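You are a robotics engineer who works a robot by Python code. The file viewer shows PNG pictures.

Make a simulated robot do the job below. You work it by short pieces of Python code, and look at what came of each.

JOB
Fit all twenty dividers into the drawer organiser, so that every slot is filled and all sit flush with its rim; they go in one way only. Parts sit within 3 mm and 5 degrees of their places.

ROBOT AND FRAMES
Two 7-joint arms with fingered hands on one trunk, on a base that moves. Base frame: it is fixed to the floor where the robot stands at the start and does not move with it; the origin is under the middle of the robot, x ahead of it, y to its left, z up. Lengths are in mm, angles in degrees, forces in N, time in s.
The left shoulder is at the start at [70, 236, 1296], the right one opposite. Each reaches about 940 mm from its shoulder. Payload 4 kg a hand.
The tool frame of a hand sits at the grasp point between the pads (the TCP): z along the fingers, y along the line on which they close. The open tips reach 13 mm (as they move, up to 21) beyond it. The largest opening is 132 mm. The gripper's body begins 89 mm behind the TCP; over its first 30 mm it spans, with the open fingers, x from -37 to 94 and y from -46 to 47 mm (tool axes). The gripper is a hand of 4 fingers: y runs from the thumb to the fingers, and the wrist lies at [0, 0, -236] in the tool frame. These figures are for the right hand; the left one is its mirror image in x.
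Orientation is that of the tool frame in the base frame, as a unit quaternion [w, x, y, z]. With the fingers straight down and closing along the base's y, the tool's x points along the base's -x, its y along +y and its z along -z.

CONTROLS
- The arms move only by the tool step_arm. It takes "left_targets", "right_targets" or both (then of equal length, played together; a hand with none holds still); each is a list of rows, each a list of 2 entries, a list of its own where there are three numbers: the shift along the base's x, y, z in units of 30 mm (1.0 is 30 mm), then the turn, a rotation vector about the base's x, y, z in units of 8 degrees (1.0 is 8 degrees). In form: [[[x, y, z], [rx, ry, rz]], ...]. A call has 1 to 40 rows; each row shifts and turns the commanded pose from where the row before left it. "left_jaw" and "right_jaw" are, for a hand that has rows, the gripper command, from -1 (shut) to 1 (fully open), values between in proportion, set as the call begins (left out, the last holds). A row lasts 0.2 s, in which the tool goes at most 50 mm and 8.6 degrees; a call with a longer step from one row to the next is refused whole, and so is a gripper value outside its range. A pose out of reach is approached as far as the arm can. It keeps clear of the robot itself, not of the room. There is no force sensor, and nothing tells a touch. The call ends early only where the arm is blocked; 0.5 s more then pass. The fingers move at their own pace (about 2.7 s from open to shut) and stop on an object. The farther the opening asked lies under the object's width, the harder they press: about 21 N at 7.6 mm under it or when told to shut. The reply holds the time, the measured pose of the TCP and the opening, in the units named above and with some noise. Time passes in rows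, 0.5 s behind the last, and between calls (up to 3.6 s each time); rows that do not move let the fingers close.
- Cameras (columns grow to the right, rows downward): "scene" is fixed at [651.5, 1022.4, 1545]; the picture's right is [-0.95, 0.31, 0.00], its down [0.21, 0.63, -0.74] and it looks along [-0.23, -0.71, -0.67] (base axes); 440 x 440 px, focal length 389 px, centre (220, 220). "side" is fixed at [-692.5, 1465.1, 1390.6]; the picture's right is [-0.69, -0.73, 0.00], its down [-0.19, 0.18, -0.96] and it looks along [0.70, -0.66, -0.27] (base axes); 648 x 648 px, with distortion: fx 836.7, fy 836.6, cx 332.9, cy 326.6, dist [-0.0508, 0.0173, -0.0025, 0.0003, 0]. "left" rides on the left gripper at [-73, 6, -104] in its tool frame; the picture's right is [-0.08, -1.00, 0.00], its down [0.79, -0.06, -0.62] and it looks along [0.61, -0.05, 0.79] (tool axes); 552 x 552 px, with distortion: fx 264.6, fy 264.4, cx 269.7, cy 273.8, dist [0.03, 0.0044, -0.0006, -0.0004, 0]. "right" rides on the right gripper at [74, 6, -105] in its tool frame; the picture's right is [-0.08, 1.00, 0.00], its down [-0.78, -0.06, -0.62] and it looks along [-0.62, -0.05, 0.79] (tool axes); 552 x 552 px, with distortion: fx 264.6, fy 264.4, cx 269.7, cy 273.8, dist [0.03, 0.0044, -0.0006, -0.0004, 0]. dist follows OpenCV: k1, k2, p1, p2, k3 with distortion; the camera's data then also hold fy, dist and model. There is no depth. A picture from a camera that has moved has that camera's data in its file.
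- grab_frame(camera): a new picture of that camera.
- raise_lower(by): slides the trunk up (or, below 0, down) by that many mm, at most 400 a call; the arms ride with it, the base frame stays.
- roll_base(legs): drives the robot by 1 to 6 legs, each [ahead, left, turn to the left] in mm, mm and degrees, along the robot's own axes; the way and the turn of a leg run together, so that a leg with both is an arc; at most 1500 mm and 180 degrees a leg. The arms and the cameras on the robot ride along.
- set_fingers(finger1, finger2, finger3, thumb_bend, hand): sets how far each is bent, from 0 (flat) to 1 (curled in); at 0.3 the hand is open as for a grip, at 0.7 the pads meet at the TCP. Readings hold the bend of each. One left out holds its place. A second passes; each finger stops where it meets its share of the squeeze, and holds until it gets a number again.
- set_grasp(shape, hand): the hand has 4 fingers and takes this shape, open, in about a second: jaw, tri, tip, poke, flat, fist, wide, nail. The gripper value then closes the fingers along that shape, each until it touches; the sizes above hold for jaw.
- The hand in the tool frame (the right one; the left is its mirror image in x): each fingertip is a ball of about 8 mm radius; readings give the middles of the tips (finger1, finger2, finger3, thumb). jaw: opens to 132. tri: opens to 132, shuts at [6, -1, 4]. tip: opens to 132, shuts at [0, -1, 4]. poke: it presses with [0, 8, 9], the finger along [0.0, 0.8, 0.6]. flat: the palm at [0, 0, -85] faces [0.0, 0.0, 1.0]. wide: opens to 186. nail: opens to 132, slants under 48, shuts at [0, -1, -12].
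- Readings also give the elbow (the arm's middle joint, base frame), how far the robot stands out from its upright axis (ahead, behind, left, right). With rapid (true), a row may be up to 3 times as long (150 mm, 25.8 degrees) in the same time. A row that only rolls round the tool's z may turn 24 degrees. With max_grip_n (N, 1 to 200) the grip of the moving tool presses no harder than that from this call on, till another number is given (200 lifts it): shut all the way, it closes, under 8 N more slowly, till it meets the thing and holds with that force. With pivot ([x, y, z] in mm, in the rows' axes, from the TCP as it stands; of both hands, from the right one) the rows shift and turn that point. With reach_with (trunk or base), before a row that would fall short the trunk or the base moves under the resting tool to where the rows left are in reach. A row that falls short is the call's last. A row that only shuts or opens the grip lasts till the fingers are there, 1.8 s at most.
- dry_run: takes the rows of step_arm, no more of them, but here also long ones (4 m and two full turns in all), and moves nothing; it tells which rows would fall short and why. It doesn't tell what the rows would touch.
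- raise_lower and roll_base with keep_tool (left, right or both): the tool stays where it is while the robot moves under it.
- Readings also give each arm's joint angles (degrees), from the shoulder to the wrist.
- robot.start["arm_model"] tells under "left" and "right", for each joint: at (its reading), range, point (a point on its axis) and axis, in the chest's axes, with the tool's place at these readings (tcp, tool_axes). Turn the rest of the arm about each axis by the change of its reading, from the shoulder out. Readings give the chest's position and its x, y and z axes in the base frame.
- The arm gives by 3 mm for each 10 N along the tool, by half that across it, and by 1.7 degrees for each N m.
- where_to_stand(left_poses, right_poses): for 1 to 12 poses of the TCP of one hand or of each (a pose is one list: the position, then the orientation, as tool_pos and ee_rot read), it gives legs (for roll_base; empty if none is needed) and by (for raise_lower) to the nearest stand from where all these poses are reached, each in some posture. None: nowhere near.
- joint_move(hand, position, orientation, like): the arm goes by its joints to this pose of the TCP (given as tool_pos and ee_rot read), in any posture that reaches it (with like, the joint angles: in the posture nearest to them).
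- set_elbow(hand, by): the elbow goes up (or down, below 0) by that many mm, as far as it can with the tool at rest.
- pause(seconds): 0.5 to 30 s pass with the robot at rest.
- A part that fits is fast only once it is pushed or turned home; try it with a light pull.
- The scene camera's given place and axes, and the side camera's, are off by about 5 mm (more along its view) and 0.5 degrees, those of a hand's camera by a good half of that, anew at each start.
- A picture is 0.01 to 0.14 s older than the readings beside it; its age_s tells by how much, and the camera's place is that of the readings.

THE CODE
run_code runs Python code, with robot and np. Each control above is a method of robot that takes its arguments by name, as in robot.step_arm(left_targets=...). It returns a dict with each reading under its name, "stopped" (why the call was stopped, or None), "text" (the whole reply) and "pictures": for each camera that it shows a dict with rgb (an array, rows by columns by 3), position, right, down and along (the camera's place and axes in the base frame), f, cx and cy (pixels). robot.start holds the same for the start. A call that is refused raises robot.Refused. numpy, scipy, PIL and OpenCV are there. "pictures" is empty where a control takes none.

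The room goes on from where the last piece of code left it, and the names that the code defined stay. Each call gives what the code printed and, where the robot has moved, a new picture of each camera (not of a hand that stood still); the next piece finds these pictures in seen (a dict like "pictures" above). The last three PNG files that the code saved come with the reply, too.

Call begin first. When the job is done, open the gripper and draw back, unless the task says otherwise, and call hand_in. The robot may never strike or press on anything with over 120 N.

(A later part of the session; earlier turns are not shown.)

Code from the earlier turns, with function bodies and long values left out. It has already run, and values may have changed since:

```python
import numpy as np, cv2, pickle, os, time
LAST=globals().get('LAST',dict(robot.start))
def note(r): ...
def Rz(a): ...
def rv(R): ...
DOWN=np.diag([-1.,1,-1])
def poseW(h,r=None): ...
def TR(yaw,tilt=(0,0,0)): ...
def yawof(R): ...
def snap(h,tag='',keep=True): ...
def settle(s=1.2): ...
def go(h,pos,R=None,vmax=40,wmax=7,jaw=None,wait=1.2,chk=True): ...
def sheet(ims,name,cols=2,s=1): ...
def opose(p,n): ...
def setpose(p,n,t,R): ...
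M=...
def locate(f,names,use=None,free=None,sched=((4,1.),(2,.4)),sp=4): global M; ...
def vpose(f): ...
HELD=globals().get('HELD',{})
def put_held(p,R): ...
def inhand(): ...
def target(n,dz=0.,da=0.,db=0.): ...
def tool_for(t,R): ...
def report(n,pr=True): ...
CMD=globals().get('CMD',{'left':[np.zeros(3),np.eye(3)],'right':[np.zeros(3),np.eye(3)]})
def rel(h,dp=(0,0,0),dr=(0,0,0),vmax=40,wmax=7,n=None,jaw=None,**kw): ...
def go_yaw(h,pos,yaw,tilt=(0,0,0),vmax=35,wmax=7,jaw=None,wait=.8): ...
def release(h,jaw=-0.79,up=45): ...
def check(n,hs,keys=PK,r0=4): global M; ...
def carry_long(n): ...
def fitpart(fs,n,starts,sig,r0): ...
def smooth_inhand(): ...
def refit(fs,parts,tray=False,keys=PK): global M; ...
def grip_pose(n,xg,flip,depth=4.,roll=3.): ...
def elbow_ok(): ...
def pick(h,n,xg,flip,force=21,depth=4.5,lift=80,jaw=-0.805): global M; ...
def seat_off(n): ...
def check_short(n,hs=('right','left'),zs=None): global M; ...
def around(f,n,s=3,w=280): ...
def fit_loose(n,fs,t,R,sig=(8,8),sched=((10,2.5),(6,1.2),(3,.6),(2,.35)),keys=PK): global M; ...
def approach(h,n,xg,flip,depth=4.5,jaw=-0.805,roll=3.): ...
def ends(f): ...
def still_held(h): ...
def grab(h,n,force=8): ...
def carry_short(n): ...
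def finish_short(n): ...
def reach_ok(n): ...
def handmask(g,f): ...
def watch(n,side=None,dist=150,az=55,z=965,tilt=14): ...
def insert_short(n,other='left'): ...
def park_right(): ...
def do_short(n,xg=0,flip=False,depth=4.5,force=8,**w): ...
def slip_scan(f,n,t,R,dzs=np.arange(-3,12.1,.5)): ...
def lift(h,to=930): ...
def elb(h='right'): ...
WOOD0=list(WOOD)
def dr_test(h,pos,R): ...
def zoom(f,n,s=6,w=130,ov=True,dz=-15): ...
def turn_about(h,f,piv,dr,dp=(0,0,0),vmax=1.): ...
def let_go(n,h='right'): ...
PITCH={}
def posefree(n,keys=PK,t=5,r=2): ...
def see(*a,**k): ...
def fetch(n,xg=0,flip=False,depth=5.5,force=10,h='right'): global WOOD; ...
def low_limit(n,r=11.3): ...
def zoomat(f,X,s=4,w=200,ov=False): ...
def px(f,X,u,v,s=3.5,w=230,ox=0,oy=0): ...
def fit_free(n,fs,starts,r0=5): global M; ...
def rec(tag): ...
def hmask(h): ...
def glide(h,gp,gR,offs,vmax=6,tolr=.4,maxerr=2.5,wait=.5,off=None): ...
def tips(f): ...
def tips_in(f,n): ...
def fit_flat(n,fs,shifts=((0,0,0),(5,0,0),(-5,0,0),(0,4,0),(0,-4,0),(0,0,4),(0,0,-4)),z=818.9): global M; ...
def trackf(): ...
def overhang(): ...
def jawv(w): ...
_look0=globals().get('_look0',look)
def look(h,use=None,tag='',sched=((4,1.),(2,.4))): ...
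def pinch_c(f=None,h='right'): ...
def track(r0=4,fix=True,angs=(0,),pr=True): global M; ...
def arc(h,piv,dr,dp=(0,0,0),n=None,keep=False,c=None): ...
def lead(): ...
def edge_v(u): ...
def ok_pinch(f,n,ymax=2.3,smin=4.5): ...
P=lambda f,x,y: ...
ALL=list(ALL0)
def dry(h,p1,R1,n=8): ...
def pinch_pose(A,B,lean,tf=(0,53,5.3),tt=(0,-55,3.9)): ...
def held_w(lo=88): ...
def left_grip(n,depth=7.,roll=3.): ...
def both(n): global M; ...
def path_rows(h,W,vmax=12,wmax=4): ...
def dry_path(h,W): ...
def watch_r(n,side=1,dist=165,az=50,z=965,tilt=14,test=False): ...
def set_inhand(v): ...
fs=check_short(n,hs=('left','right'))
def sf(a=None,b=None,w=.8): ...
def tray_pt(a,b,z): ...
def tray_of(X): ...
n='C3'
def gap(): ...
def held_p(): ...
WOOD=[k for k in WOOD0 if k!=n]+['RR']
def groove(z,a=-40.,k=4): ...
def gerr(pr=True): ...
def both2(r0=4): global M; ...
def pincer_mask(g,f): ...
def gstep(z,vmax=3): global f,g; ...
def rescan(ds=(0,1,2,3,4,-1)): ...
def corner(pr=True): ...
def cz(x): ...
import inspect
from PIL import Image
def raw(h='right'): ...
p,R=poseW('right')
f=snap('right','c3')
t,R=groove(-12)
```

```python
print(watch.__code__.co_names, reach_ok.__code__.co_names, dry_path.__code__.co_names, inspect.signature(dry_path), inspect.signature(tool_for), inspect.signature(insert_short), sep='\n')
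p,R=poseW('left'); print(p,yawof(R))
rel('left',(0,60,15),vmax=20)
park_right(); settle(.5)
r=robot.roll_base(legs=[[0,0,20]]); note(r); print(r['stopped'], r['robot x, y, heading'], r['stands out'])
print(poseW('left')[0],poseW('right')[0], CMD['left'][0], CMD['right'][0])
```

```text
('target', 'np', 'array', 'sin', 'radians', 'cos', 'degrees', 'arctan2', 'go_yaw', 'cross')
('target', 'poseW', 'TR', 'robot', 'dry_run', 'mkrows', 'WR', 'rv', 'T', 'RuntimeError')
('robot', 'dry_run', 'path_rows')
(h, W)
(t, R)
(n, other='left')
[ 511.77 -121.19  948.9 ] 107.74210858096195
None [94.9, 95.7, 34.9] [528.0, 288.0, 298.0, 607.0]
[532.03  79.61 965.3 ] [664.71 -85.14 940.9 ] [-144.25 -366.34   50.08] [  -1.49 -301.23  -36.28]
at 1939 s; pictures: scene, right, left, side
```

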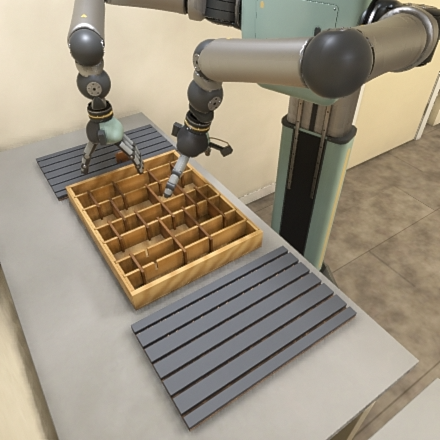

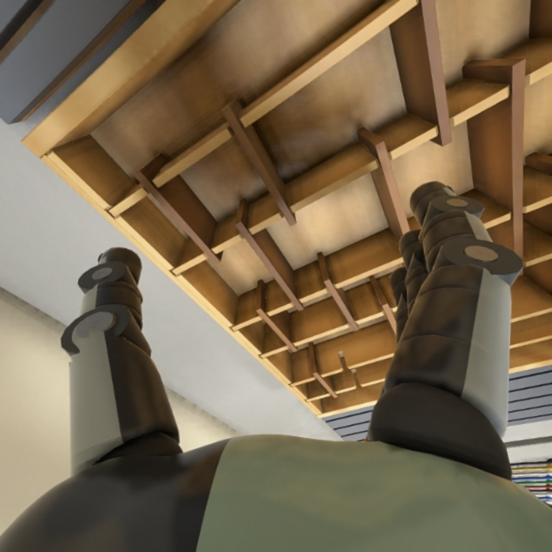

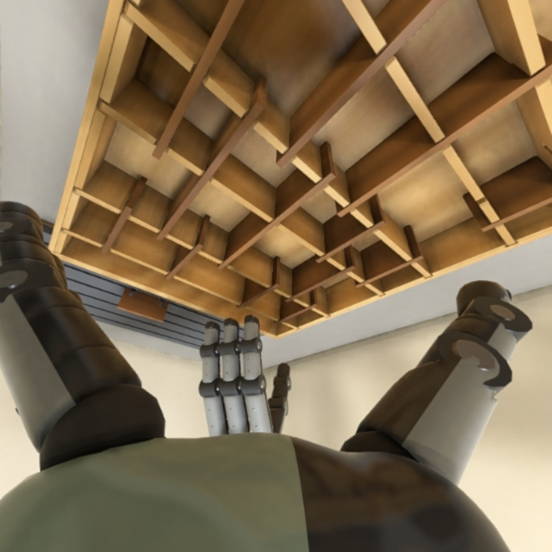

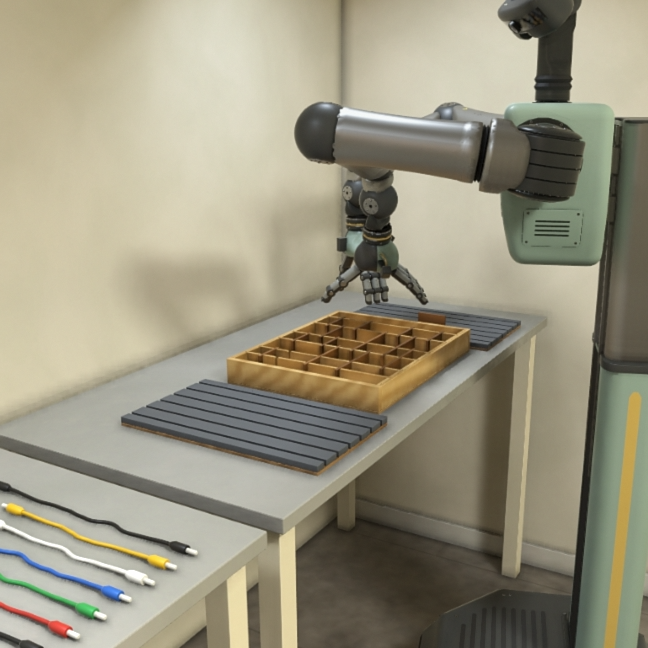

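```python
park_right(); settle(.3)
watch('C3',side=-1,dist=168,az=45)
print(reach_ok('C3'))
print(poseW('left')[0],poseW('right')[0], target('C3')[0])
fl=look('left'); print(fl['inf']['n'],fl['inf']['med'],vpose(fl)[0]-poseW('left')[0])
fr=look('right'); print(fr['inf']['n'],fr['inf']['med'],vpose(fr)[0]-poseW('right')[0])
zoomat(fl,target('C3')[0],s=4,w=200).save('z.png')
```

```text
Traceback (most recent call last):
  File "code172", line 1, in <module>
    park_right(); settle(.3)
                  ~~~~~~^^^^
Refused: 0.3 is not a number from 0.5 to 30
at 1942 s; pictures: scene, right, side
```

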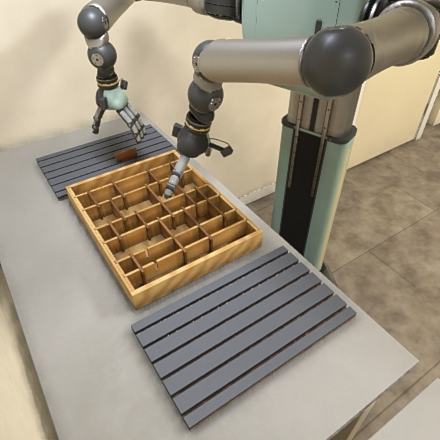

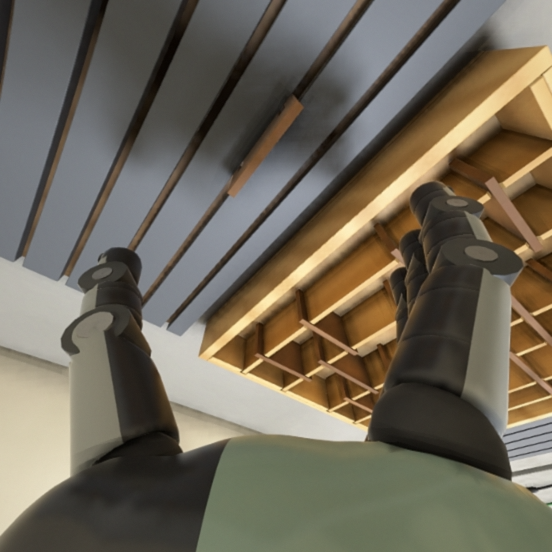

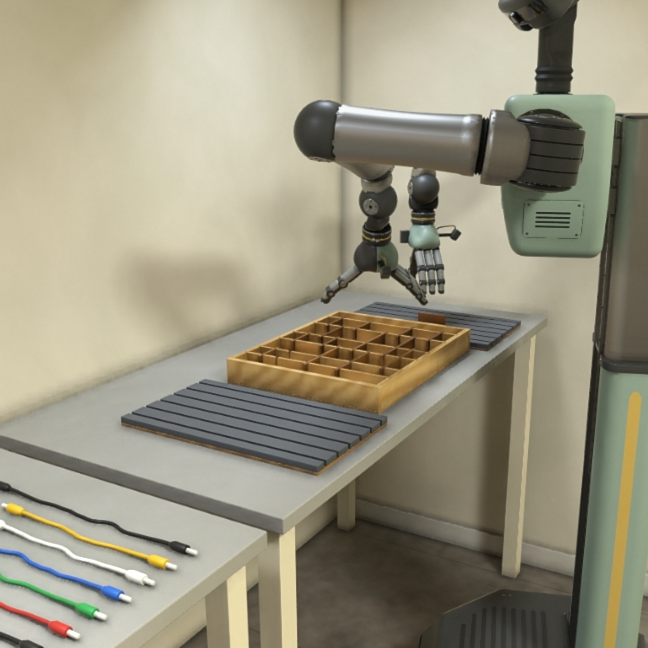

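```python
watch('C3',side=-1,dist=168,az=45)
print(reach_ok('C3'))
print(poseW('left')[0],poseW('right')[0], target('C3')[0])
fl=look('left'); print(fl['inf']['n'],fl['inf']['med'],vpose(fl)[0]-poseW('left')[0])
fr=look('right'); print(fr['inf']['n'],fr['inf']['med'],vpose(fr)[0]-poseW('right')[0])
zoomat(fl,target('C3')[0],s=4,w=200).save('z.png')
```

```text
None
[572.83 307.21 968.6 ] [ 580.2  -259.92  938.2 ] [693.3  189.63 854.02]
1366 0.18949193914181328 [ 0.03  0.23 -0.68]
1771 0.18239621716727716 [1.61 0.2  1.65]
at 1944 s; pictures: scene, left, side, z.png
```

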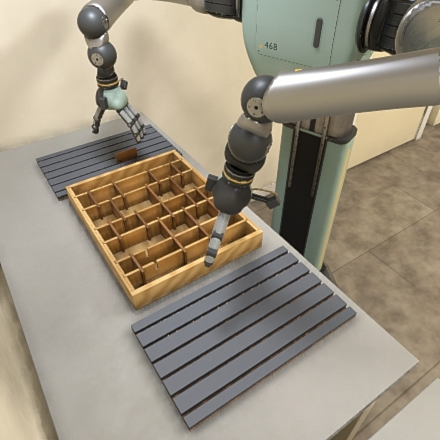

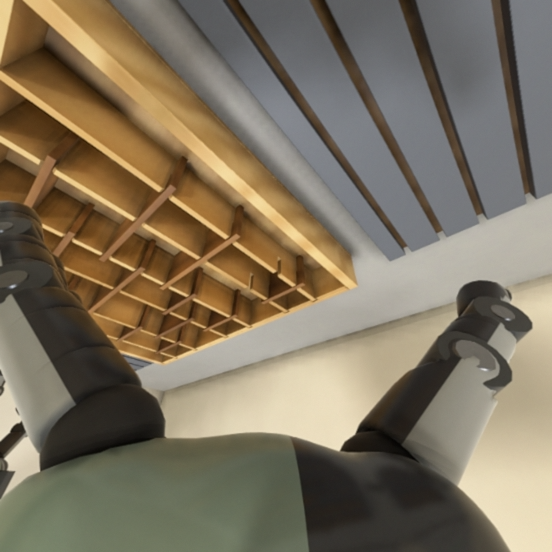

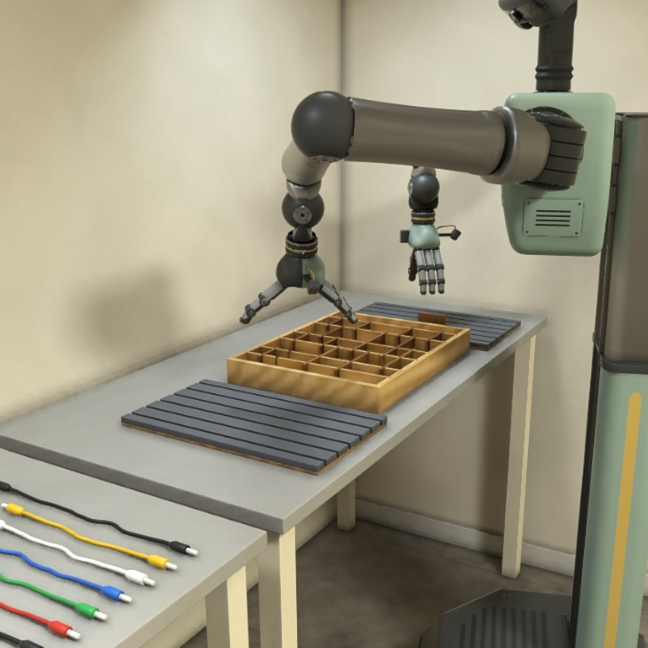

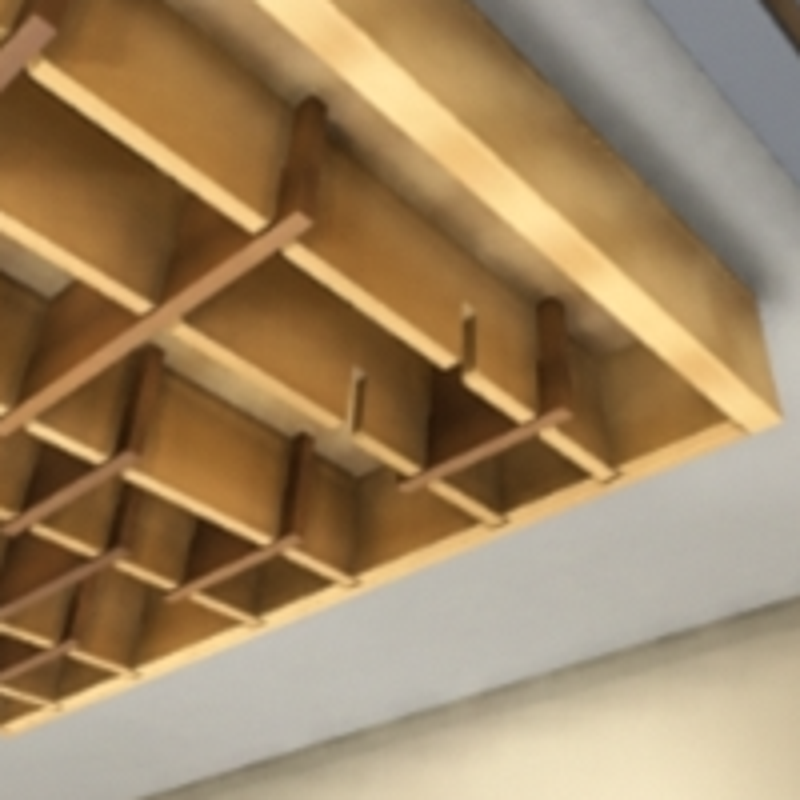

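```python
import dis
def brief(fn):
    out=[]
    for i in dis.get_instructions(fn):
        if i.opname in ('RESUME','PUSH_NULL','POP_TOP','CACHE','NOT_TAKEN'): continue
        s=i.argrepr if i.argrepr else ''
        if i.opname.startswith('LOAD'): out.append(s.replace(' + NULL|self','').replace(' + NULL',''))
        else: out.append('<%s %s>'%(i.opname.replace('BINARY_OP','').replace('STORE_FAST','=').replace('CALL','C'),s))
    return ' '.join(out)
for f_ in (fetch,grab,lift,inhand,carry_short,finish_short,still_held): print(f_.__name__,':',brief(f_),'\n')
```

```text
fetch : WOOD0 'RR' <BUILD_LIST > < +> <STORE_GLOBAL WOOD> <NOP > approach h, n xg, flip depth <C > grab h, n force <C > inhand <C > 4 <BINARY_SUBSCR > PITCH n <STORE_SUBSCR > lift h <C > list WOOD0 <C > <STORE_GLOBAL WOOD> <RETURN_VALUE > <PUSH_EXC_INFO > list WOOD0 <C > <STORE_GLOBAL WOOD> <RERAISE > <COPY > <POP_EXCEPT > <RERAISE > 

grab : rel h 10 -1 force ('n', 'jaw', 'max_grip_n') <C_KW > settle 0.6 <C > hold h, n look h <C > <C > print ' gripped' LAST h '_grip_width' < +> <BINARY_SUBSCR > inhand <C > <C > <RETURN_CONST None> 

lift : HELD 'n' <BINARY_SUBSCR > <= n> HELD 't' <BINARY_SUBSCR > copy <C > HELD 'R' <BINARY_SUBSCR > copy <C > <=_= R0, t0> (869.5, 1.5, 2.5) (872, 1.5, 2) (890, 4, 1) to 6 1 <BUILD_TUPLE > <BUILD_TUPLE > <GET_ITER > <EXTENDED_ARG > <FOR_ITER to L6> <UNPACK_SEQUENCE > <=_= z, v> <= dwell> rel h 0 0 z M n '.z' < +> <BINARY_SUBSCR > < -> <BUILD_TUPLE > v ('vmax',) <C_KW > settle dwell <C > still_held h <C > snap h 'lift ' n < +> <C > <= f> hmask h <C > f 'mask' <STORE_SUBSCR > put_held rpose f <C > <C_FUNCTION_EX > locate f ALL WOOD <GET_ITER > k <SWAP > <BUILD_LIST > <SWAP > <GET_ITER > <FOR_ITER to L4> <=_LOAD_FAST k, k> n <COMPARE_OP bool(!=)> <POP_JUMP_IF_TRUE to L3>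 <JUMP_BACKWARD to L2> k <LIST_APPEND > <JUMP_BACKWARD to L2> <END_FOR > <SWAP > <= k> ('use',) <C_KW > slip_scan f, n t0, R0 <C > <UNPACK_SEQUENCE > <=_= s, sc> put_held vpose f <C > <C_FUNCTION_EX > print ' lift' z 'slip' s 'score' round sc max <C > <C > round np median sc <C > <C > <C > s 1.6 <COMPARE_OP bool(>)> <POP_JUMP_IF_TRUE to L5> <JUMP_BACKWARD to L1> t0 0 0 s <BUILD_LIST > < +> HELD 't' <STORE_SUBSCR > put_held vpose f <C > <C_FUNCTION_EX > RuntimeError 'slipped by %.1f' s < %> <C > <RAISE_VARARGS > <END_FOR > see (0.7, 0.7) ('sig',) <C_KW > <RETURN_VALUE > <SWAP > <SWAP > <= k> <RERAISE > 

inhand : HELD 'R' <BINARY_SUBSCR > <= Rn> np sign Rn (0, 0) <BINARY_SUBSCR > <C > <= s> np r_ HELD 't' <BINARY_SUBSCR > rv Rn np diag s, s <UNARY_NEGATIVE > -1.0 <BUILD_LIST > <C > T < @> <C > <BUILD_TUPLE > <BINARY_SUBSCR > <RETURN_VALUE > 

carry_short : HELD 'h' <BINARY_SUBSCR > <= h> tool_for target n 78 <C > <C_FUNCTION_EX > <UNPACK_SEQUENCE > <=_= pt, Rt> yawof Rt <C > <= y> go_yaw h, pt <BUILD_LIST > (0, 0, 6) <LIST_EXTEND > < +> y rv Rt TR y <C > T < @> <C > 14 4 0.5 ('tilt', 'vmax', 'wmax', 'wait') <C_KW > still_held h <C > <RETURN_CONST None> 

finish_short : insert_short n <C > <= fs> around fs 0 <BINARY_SUBSCR > n 2 <C > <= a> release 'right' -0.8 ('jaw',) <C_KW > check_short n <C > <= fs> sheet a <BUILD_LIST > fs <GET_ITER > f <SWAP > <BUILD_LIST > <SWAP > <GET_ITER > <FOR_ITER to L2> <= f> around f, n 2 <C > <LIST_APPEND > <JUMP_BACKWARD to L1> <END_FOR > <SWAP > <= f> < +> 'a.png' 3 <C > np abs report n False <C > <C > max <C > 1.5 <COMPARE_OP bool(>)> <POP_JUMP_IF_FALSE to L3> RuntimeError 'not seated' <C > <RAISE_VARARGS > <RETURN_CONST None> <SWAP > <SWAP > <= f> <RERAISE > 

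still_held : np array LAST h '_fingertips' < +> <BINARY_SUBSCR > <C > <= T> min T (0, 1) <BINARY_SUBSCR > T (2, 1) <BINARY_SUBSCR > <C > 4 <COMPARE_OP bool(<)> <POP_JUMP_IF_FALSE to L1> RuntimeError 'lost the part %s' T < %> <C > <RAISE_VARARGS > <RETURN_CONST None>
at 1944 s; pictures: none, as the robot has not moved
```

```python
n='C3'; WOOD=WOOD0+['RR']
approach('right',n,0,False,6.0)
grab('right',n,10); PITCH[n]=inhand()[4]
print(LAST['right_fingertips'])
b0=raw()
rel('right',(0,0,7),vmax=1.5); settle(1)
ims=[b0]
for i in range(3):
    settle(8); ims.append(raw()); print(LAST['clock'],LAST['right_grip_width'],LAST['right_fingertips'])
sheet([Image.fromarray(x[130:370,160:400]).resize((720,720),Image.BICUBIC) for x in ims],'cmp.png',2)
```

```text
at grip [ 0.77 -0.1  -0.16] [-0.3  -0.1  -0.01] 13.0 fit 989 0.23
 gripped 2.0 [ 0.72  0.58 -6.34  2.98  0.44  0.05]
[[23.8, 8.7, 5.2], [-0.2, 8.9, 6.0], [-23.6, 8.3, 4.9], [0.3, -10.0, 2.7]]
1966.1 1.2 [[23.8, 8.7, 5.2], [-0.3, 8.8, 5.2], [-23.6, 8.3, 4.9], [-0.7, -9.3, 4.2]]
1974.1 1.2 [[23.8, 8.7, 5.2], [-0.5, 8.9, 5.9], [-23.6, 8.3, 4.9], [-0.7, -9.3, 4.2]]
1982.1 1.4 [[23.8, 8.7, 5.2], [-0.5, 8.9, 5.9], [-23.4, 8.1, 4.5], [-0.7, -9.3, 4.2]]
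at 1982 s; pictures: scene, right, side, cmp.png
```

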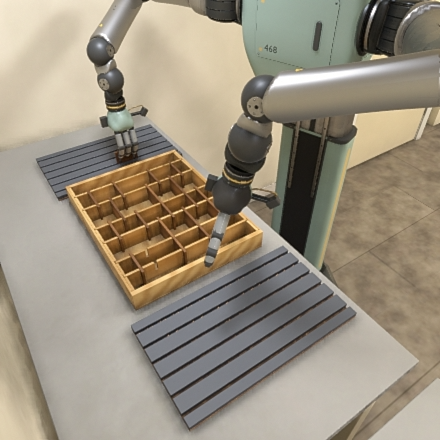

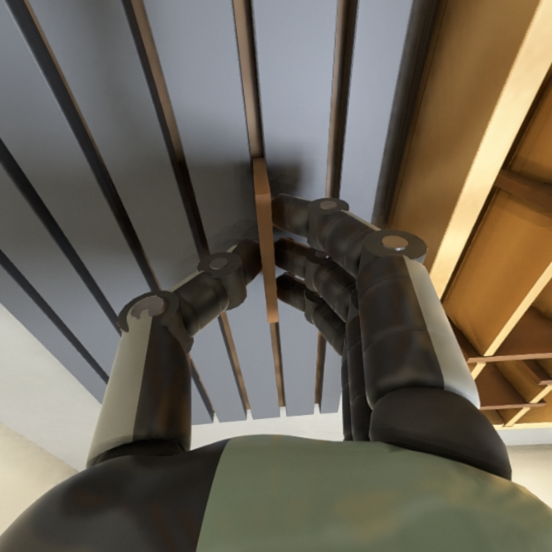

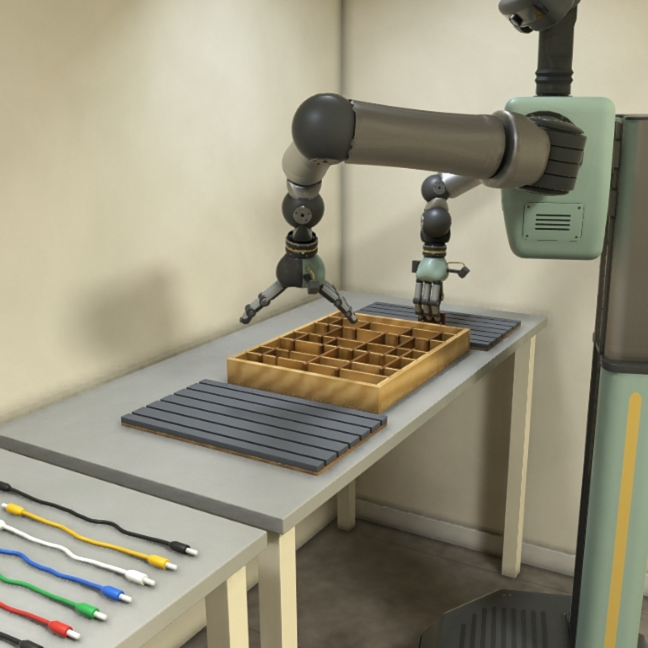

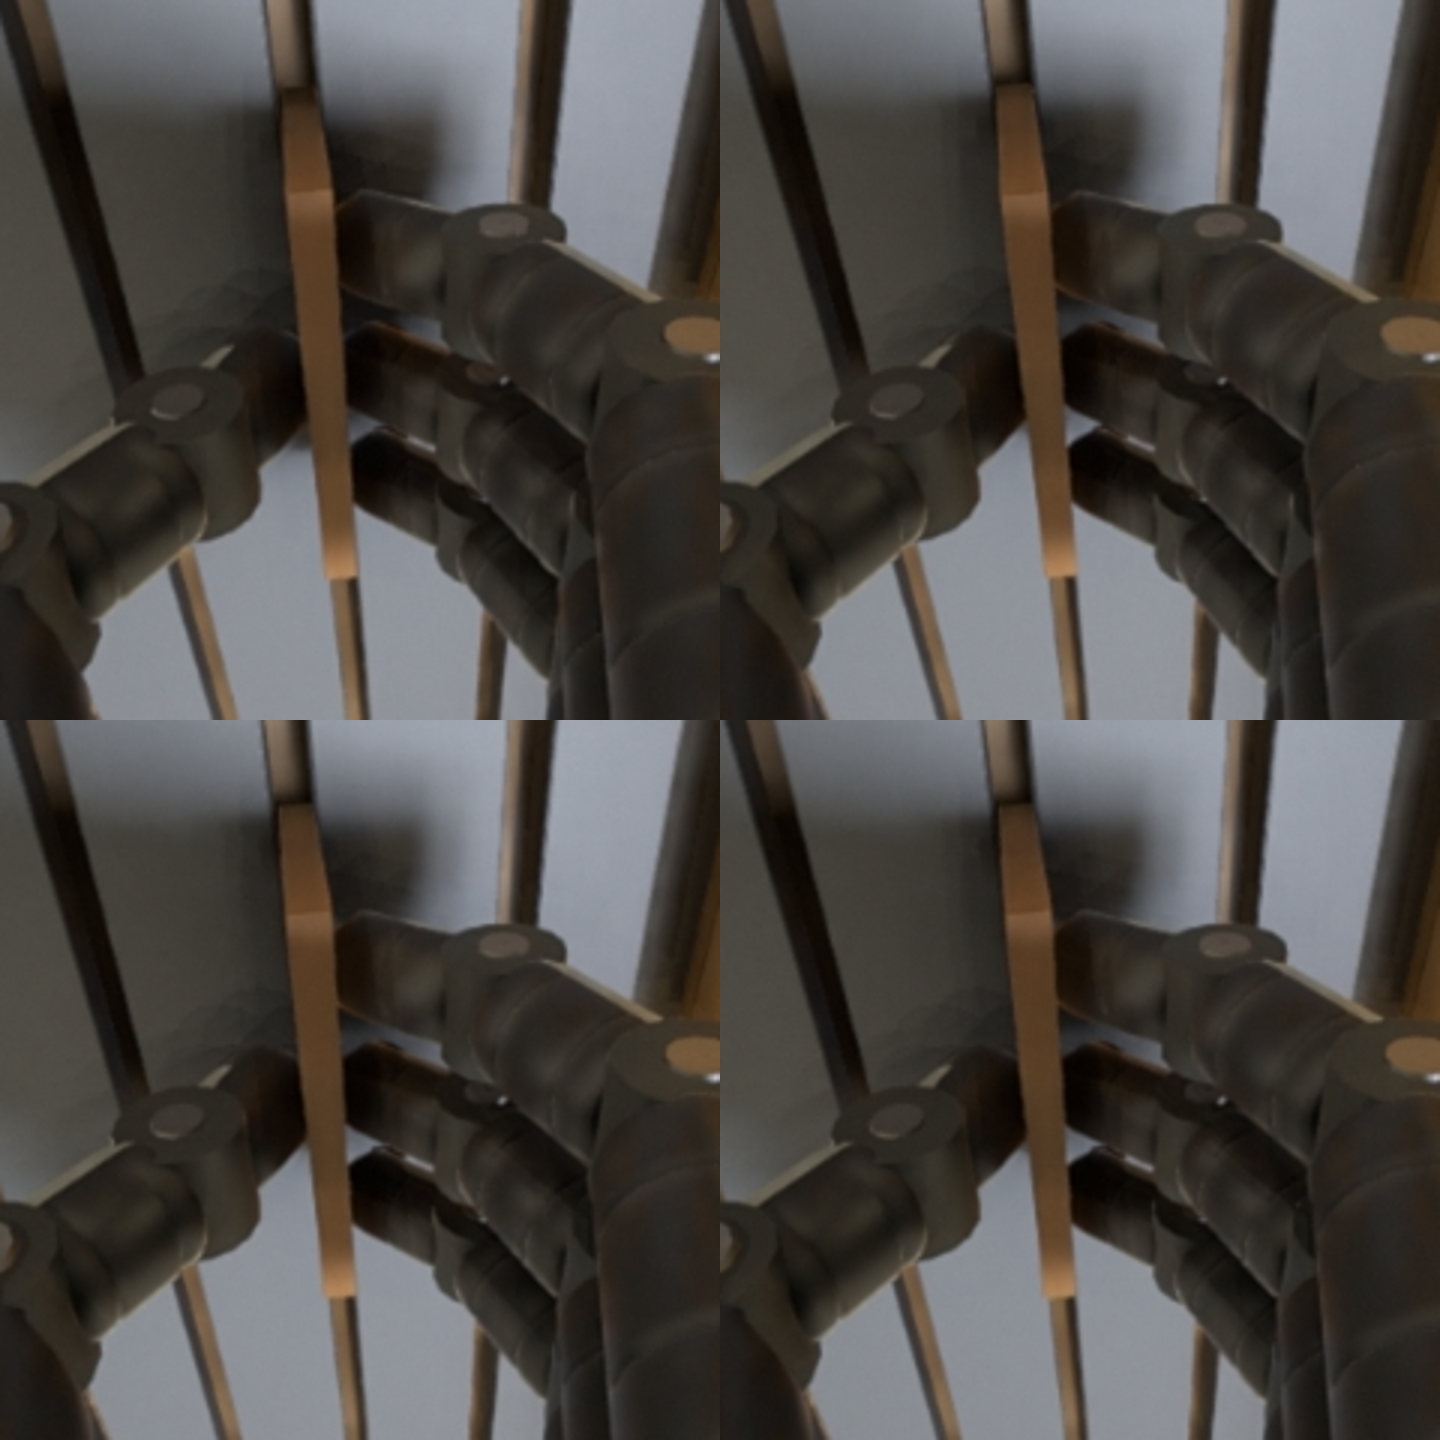

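```python
f=look('right'); put_held(*vpose(f)); print(M[n+'.z'])
rel('right',(0,0,868.0-M[n+'.z']),vmax=1.5); settle(1)
ims=[raw()]; 
for i in range(3):
    for k in range(3):
        rel('right',(0,0,3),vmax=3); rel('right',(0,0,-3),vmax=3)
    settle(3); ims.append(raw()); print(LAST['clock'],LAST['right_grip_width'],LAST['right_fingertips'])
sheet([Image.fromarray(x[130:370,160:400]).resize((720,720),Image.BICUBIC) for x in ims],'cmp.png',2)
```

```text
860.2761543198882
1990.6 1.4 [[24.0, 9.5, 4.6], [-0.5, 8.9, 5.9], [-23.4, 8.1, 4.5], [-0.7, -9.3, 4.2]]
1996.9 1.4 [[24.0, 9.5, 4.6], [-0.5, 8.9, 5.9], [-23.4, 8.1, 4.5], [-0.7, -9.3, 4.2]]
2003.1 1.7 [[24.0, 9.5, 4.6], [-0.5, 8.9, 5.9], [-23.6, 8.4, 4.8], [-0.7, -9.3, 4.2]]
at 2003 s; pictures: scene, right, side, cmp.png
```

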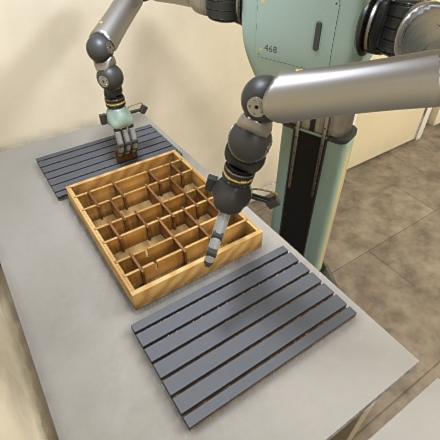

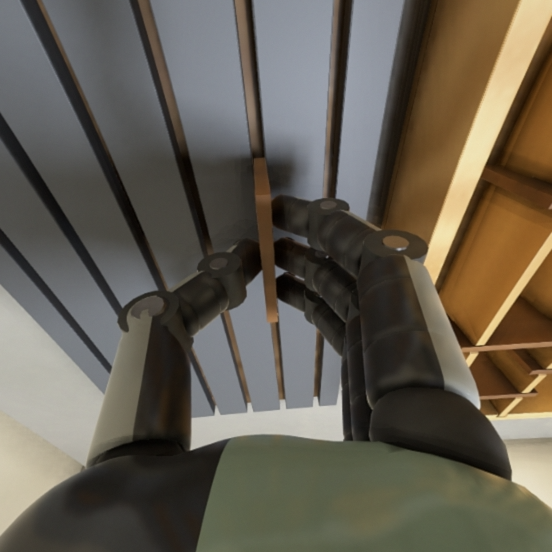

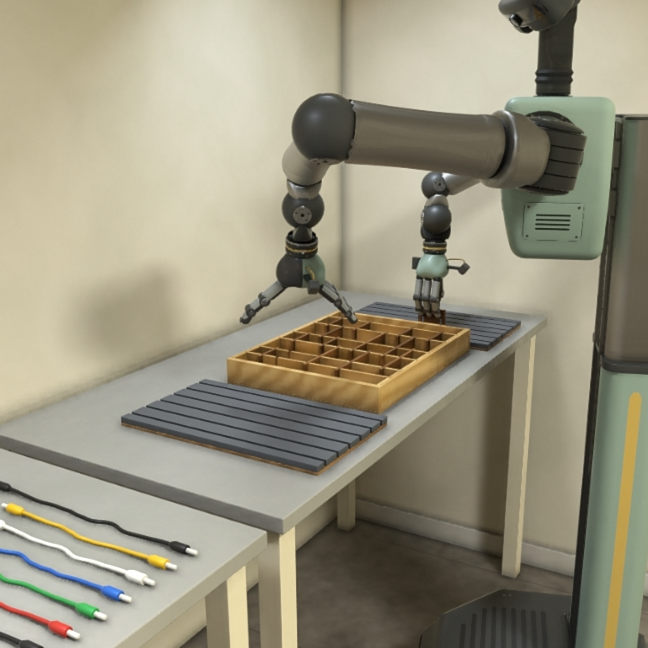

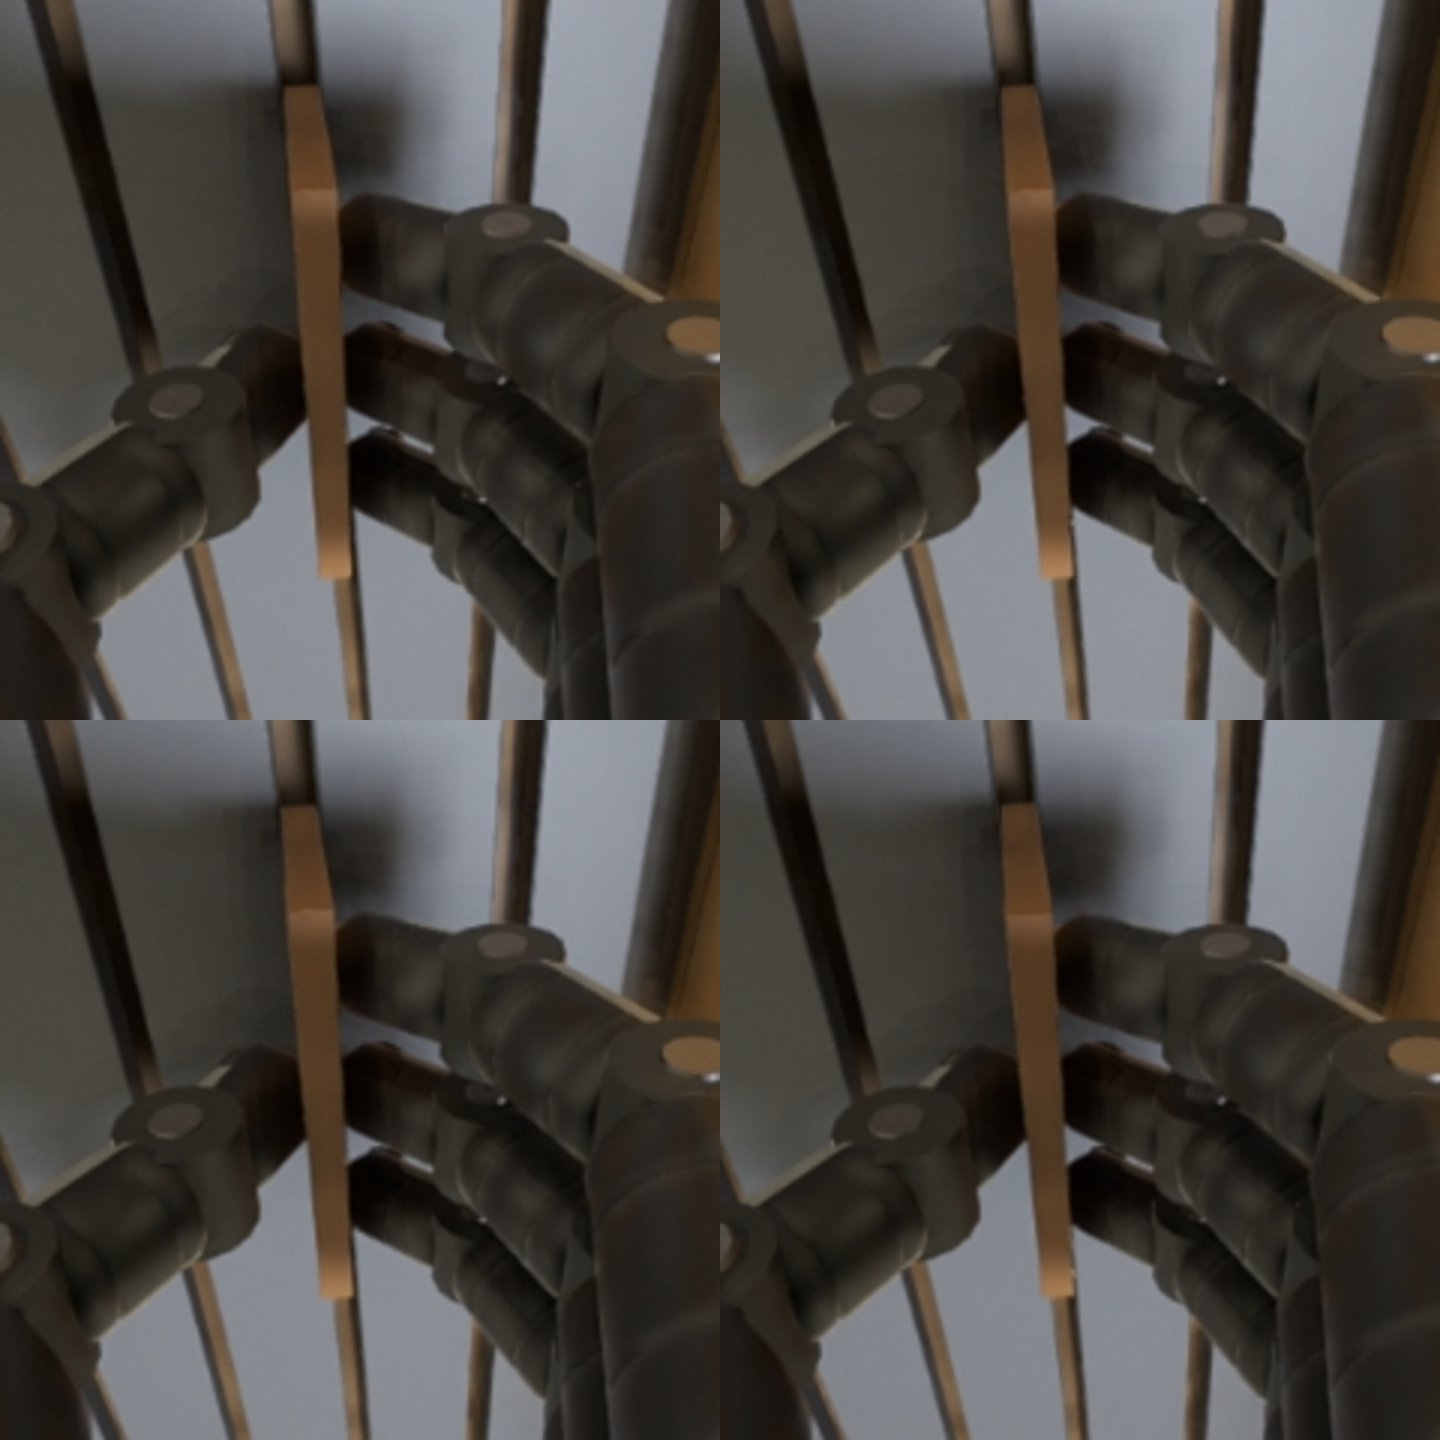

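```python
f=look('right'); put_held(*vpose(f)); print(M[n+'.z'])
lift('right'); WOOD=list(WOOD0)
print(inhand())
pt,Rt=tool_for(*target(n,78)); y=yawof(Rt); print(pt,y)
p,R=poseW('right')
go_yaw('right',np.array([p[0],p[1],pt[2]+6]),y,tilt=rv(Rt@TR(y).T),vmax=10,wmax=3,wait=1.5); still_held('right')
c=raw(); print(LAST['right_grip_width'],LAST['right_fingertips'])
sheet([Image.fromarray(x[130:370,160:400]).resize((720,720),Image.BICUBIC) for x in (ims[-1],c)],'cmp.png',2)
```

```text
868.7633466989831
 lift 869.5 slip -0.5 score 319 38
 lift 872 slip -0.5 score 219 37
 lift 890 slip -0.5 score 235 39
 lift 930 slip -0.5 score 183 34
 see [(123, 0.17), (1300, 0.18)] inhand [ 0.24  0.6  -6.29  3.34  0.26  1.63] sd [0.43 0.12 0.54 0.15 0.33 0.25]
[ 0.24  0.6  -6.29  3.34  0.26  1.63]
[693.52 189.91 925.71] 92.65250371837486
1.5 [[23.5, 10.4, 5.1], [-0.5, 8.9, 5.9], [-23.6, 8.4, 4.8], [-0.7, -9.3, 4.2]]
at 2022 s; pictures: scene, right, side, cmp.png
```

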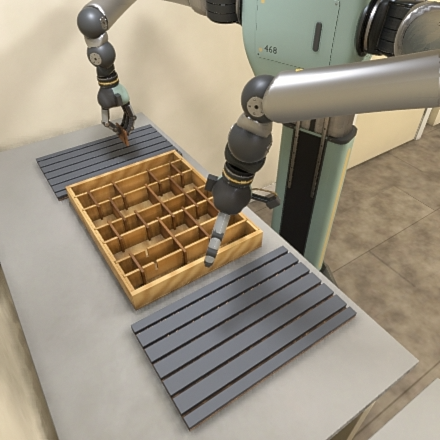

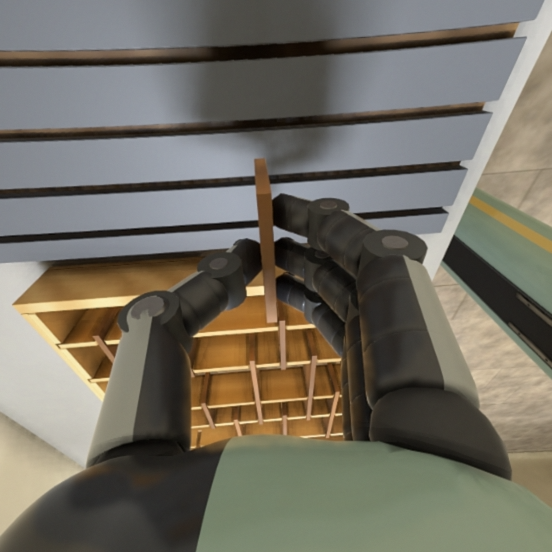

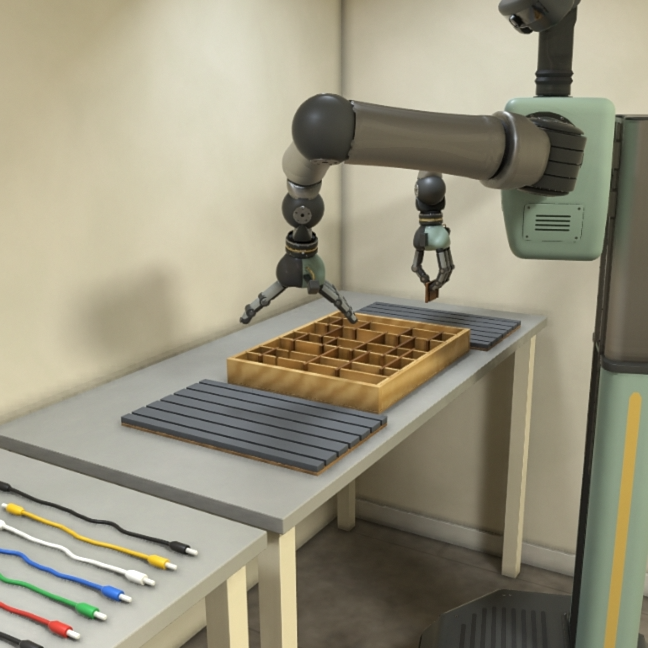

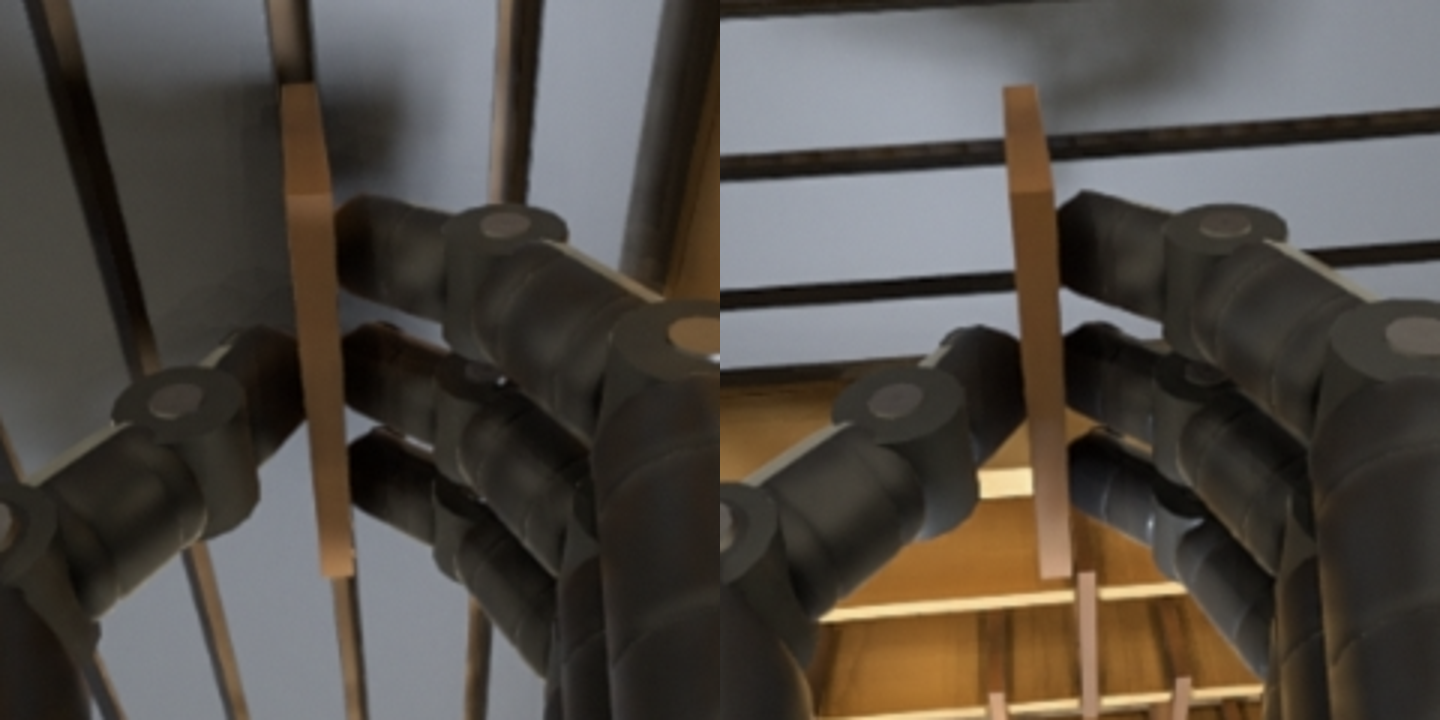

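```python
go_yaw('right',pt+[0,0,6],y,tilt=rv(Rt@TR(y).T),vmax=10,wmax=3,wait=.8); still_held('right')
c2=raw(); print(poseW('right')[0],LAST['right_grip_width'],LAST['right_fingertips'])
sheet([Image.fromarray(x[130:370,160:400]).resize((720,720),Image.BICUBIC) for x in (c,c2)],'cmp.png',2)
```

```text
[693.81 190.73 933.1 ] 1.9 [[21.9, 8.6, 5.0], [-0.3, 8.2, 5.1], [-22.4, 8.1, 5.8], [0.5, -11.2, 3.3]]
at 2034 s; pictures: scene, right, side, cmp.png
```

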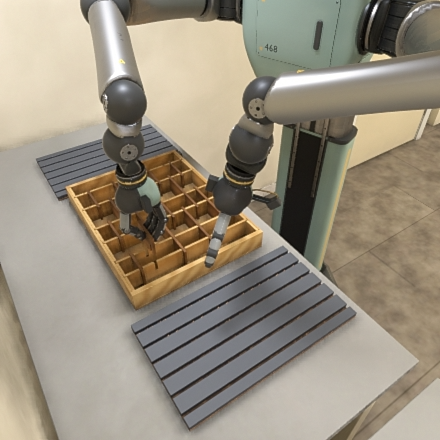

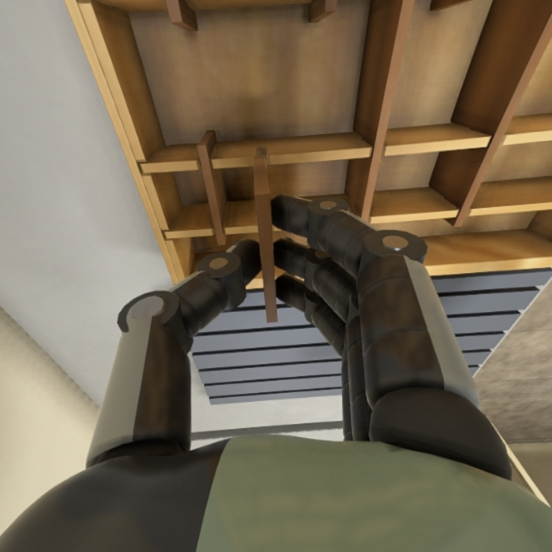

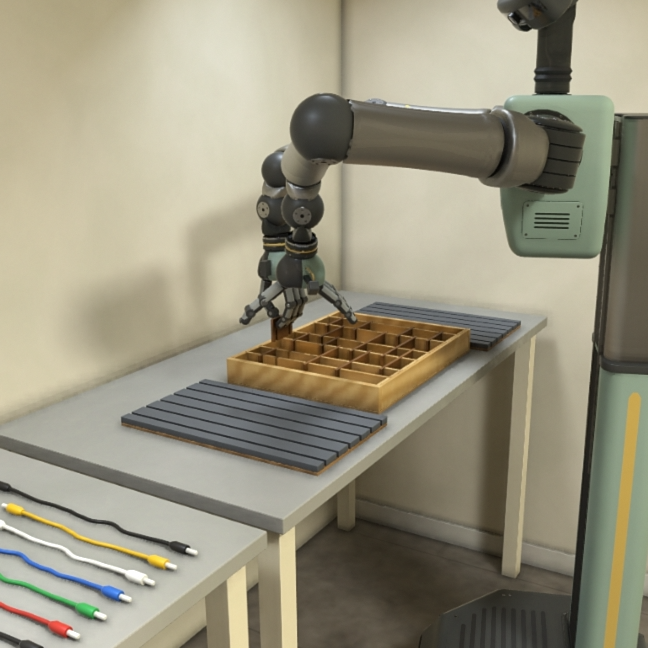

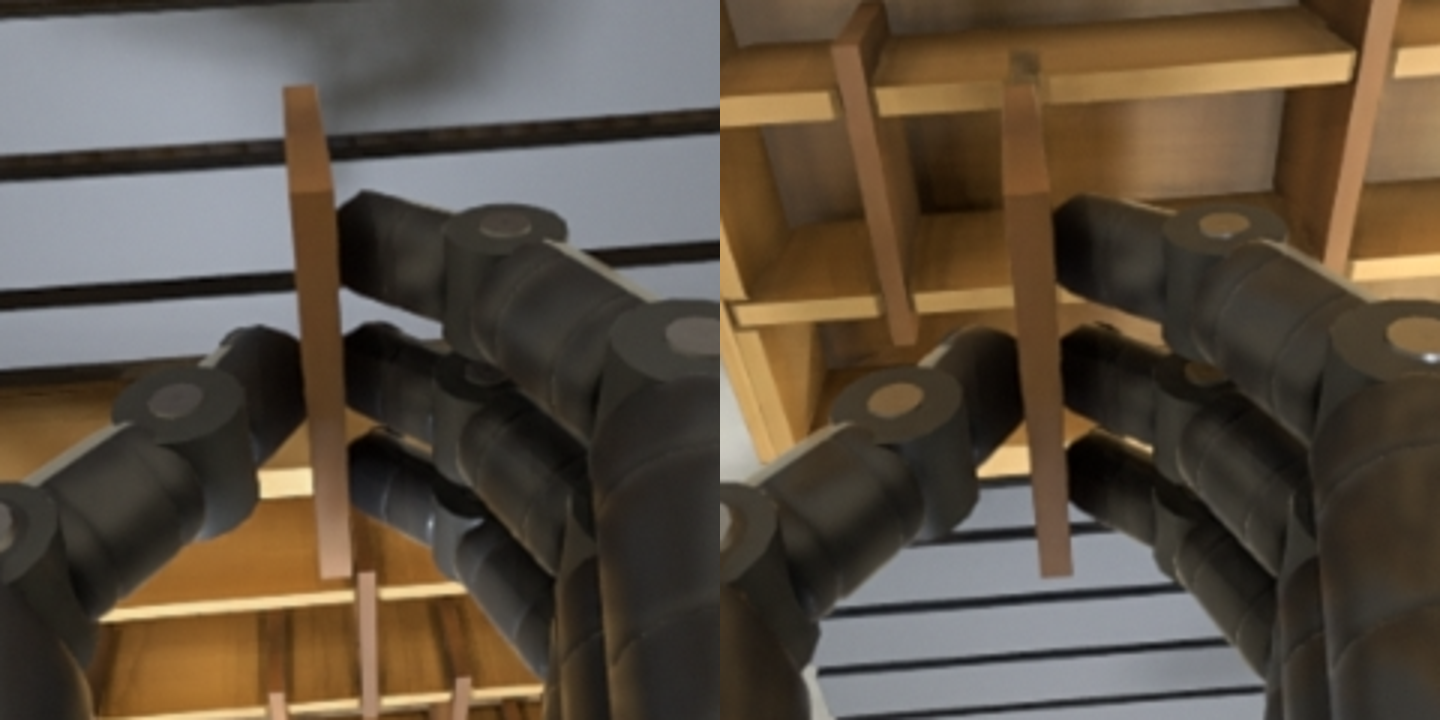

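```python
fs=insert_short(n)
sheet([around(f,n,3) for f in fs],'a.png',2)
report(n)
```

```text
see [(127, 0.23), (59, 0.22), (990, 0.21), (1444, 0.2)] inhand [ 0.88  0.33 -7.13  3.9   0.74  1.11] sd [0.14 0.26 0.49 0.15 0.29 0.38]
  C3 bottom -end [-0.3 -2.5 86.6] +end [-0.3 -2.4 86.2] | top -end [ 0.2 -1.6 86.6] +end [ 0.2 -1.5 86.1]
 lined up after 2 fit [(101, 0.17), (54, 0.2), (934, 0.22), (1360, 0.2)] inhand [ 0.79  0.39 -7.02  3.57  0.47  1.06] rot [ 0.24 -0.57 -0.25]
  C3 bottom -end [ 0.5  0.4 55.3] +end [ 0.5  0.6 55.1] | top -end [ 0.7 -0.1 55.3] +end [ 0.7  0.1 55.1]
  C3 bottom -end [ 0.   0.3 42.2] +end [ 0.   0.5 41.9] | top -end [ 0.2 -0.2 42.2] +end [ 0.2  0.  41.9]
  C3 bottom -end [-1.1  0.  31.5] +end [-1.1  0.2 31.4] | top -end [-1.  -0.8 31.5] +end [-1.  -0.7 31.4]
  C3 bottom -end [-0.4  0.6 28.7] +end [-0.5  0.7 28.7] | top -end [-0.4  0.2 28.7] +end [-0.4  0.3 28.7]
 limit 22.7
  C3 bottom -end [-0.4  0.1 23.5] +end [-0.4  0.3 23.4] | top -end [-0.4  0.5 23.5] +end [-0.4  0.7 23.4]
Traceback (most recent call last):
  File "code179", line 1, in <module>
    fs=insert_short(n)
  File "code67", line 18, in insert_short
    if report(n,False)[:,2].max()>22.8: raise RuntimeError('not engaged')
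                                        ^^^^^^^^^^^^^^^^^^^^^^^^^^^^^^^^^
RuntimeError: not engaged
at 2045 s; pictures: scene, right, side
```

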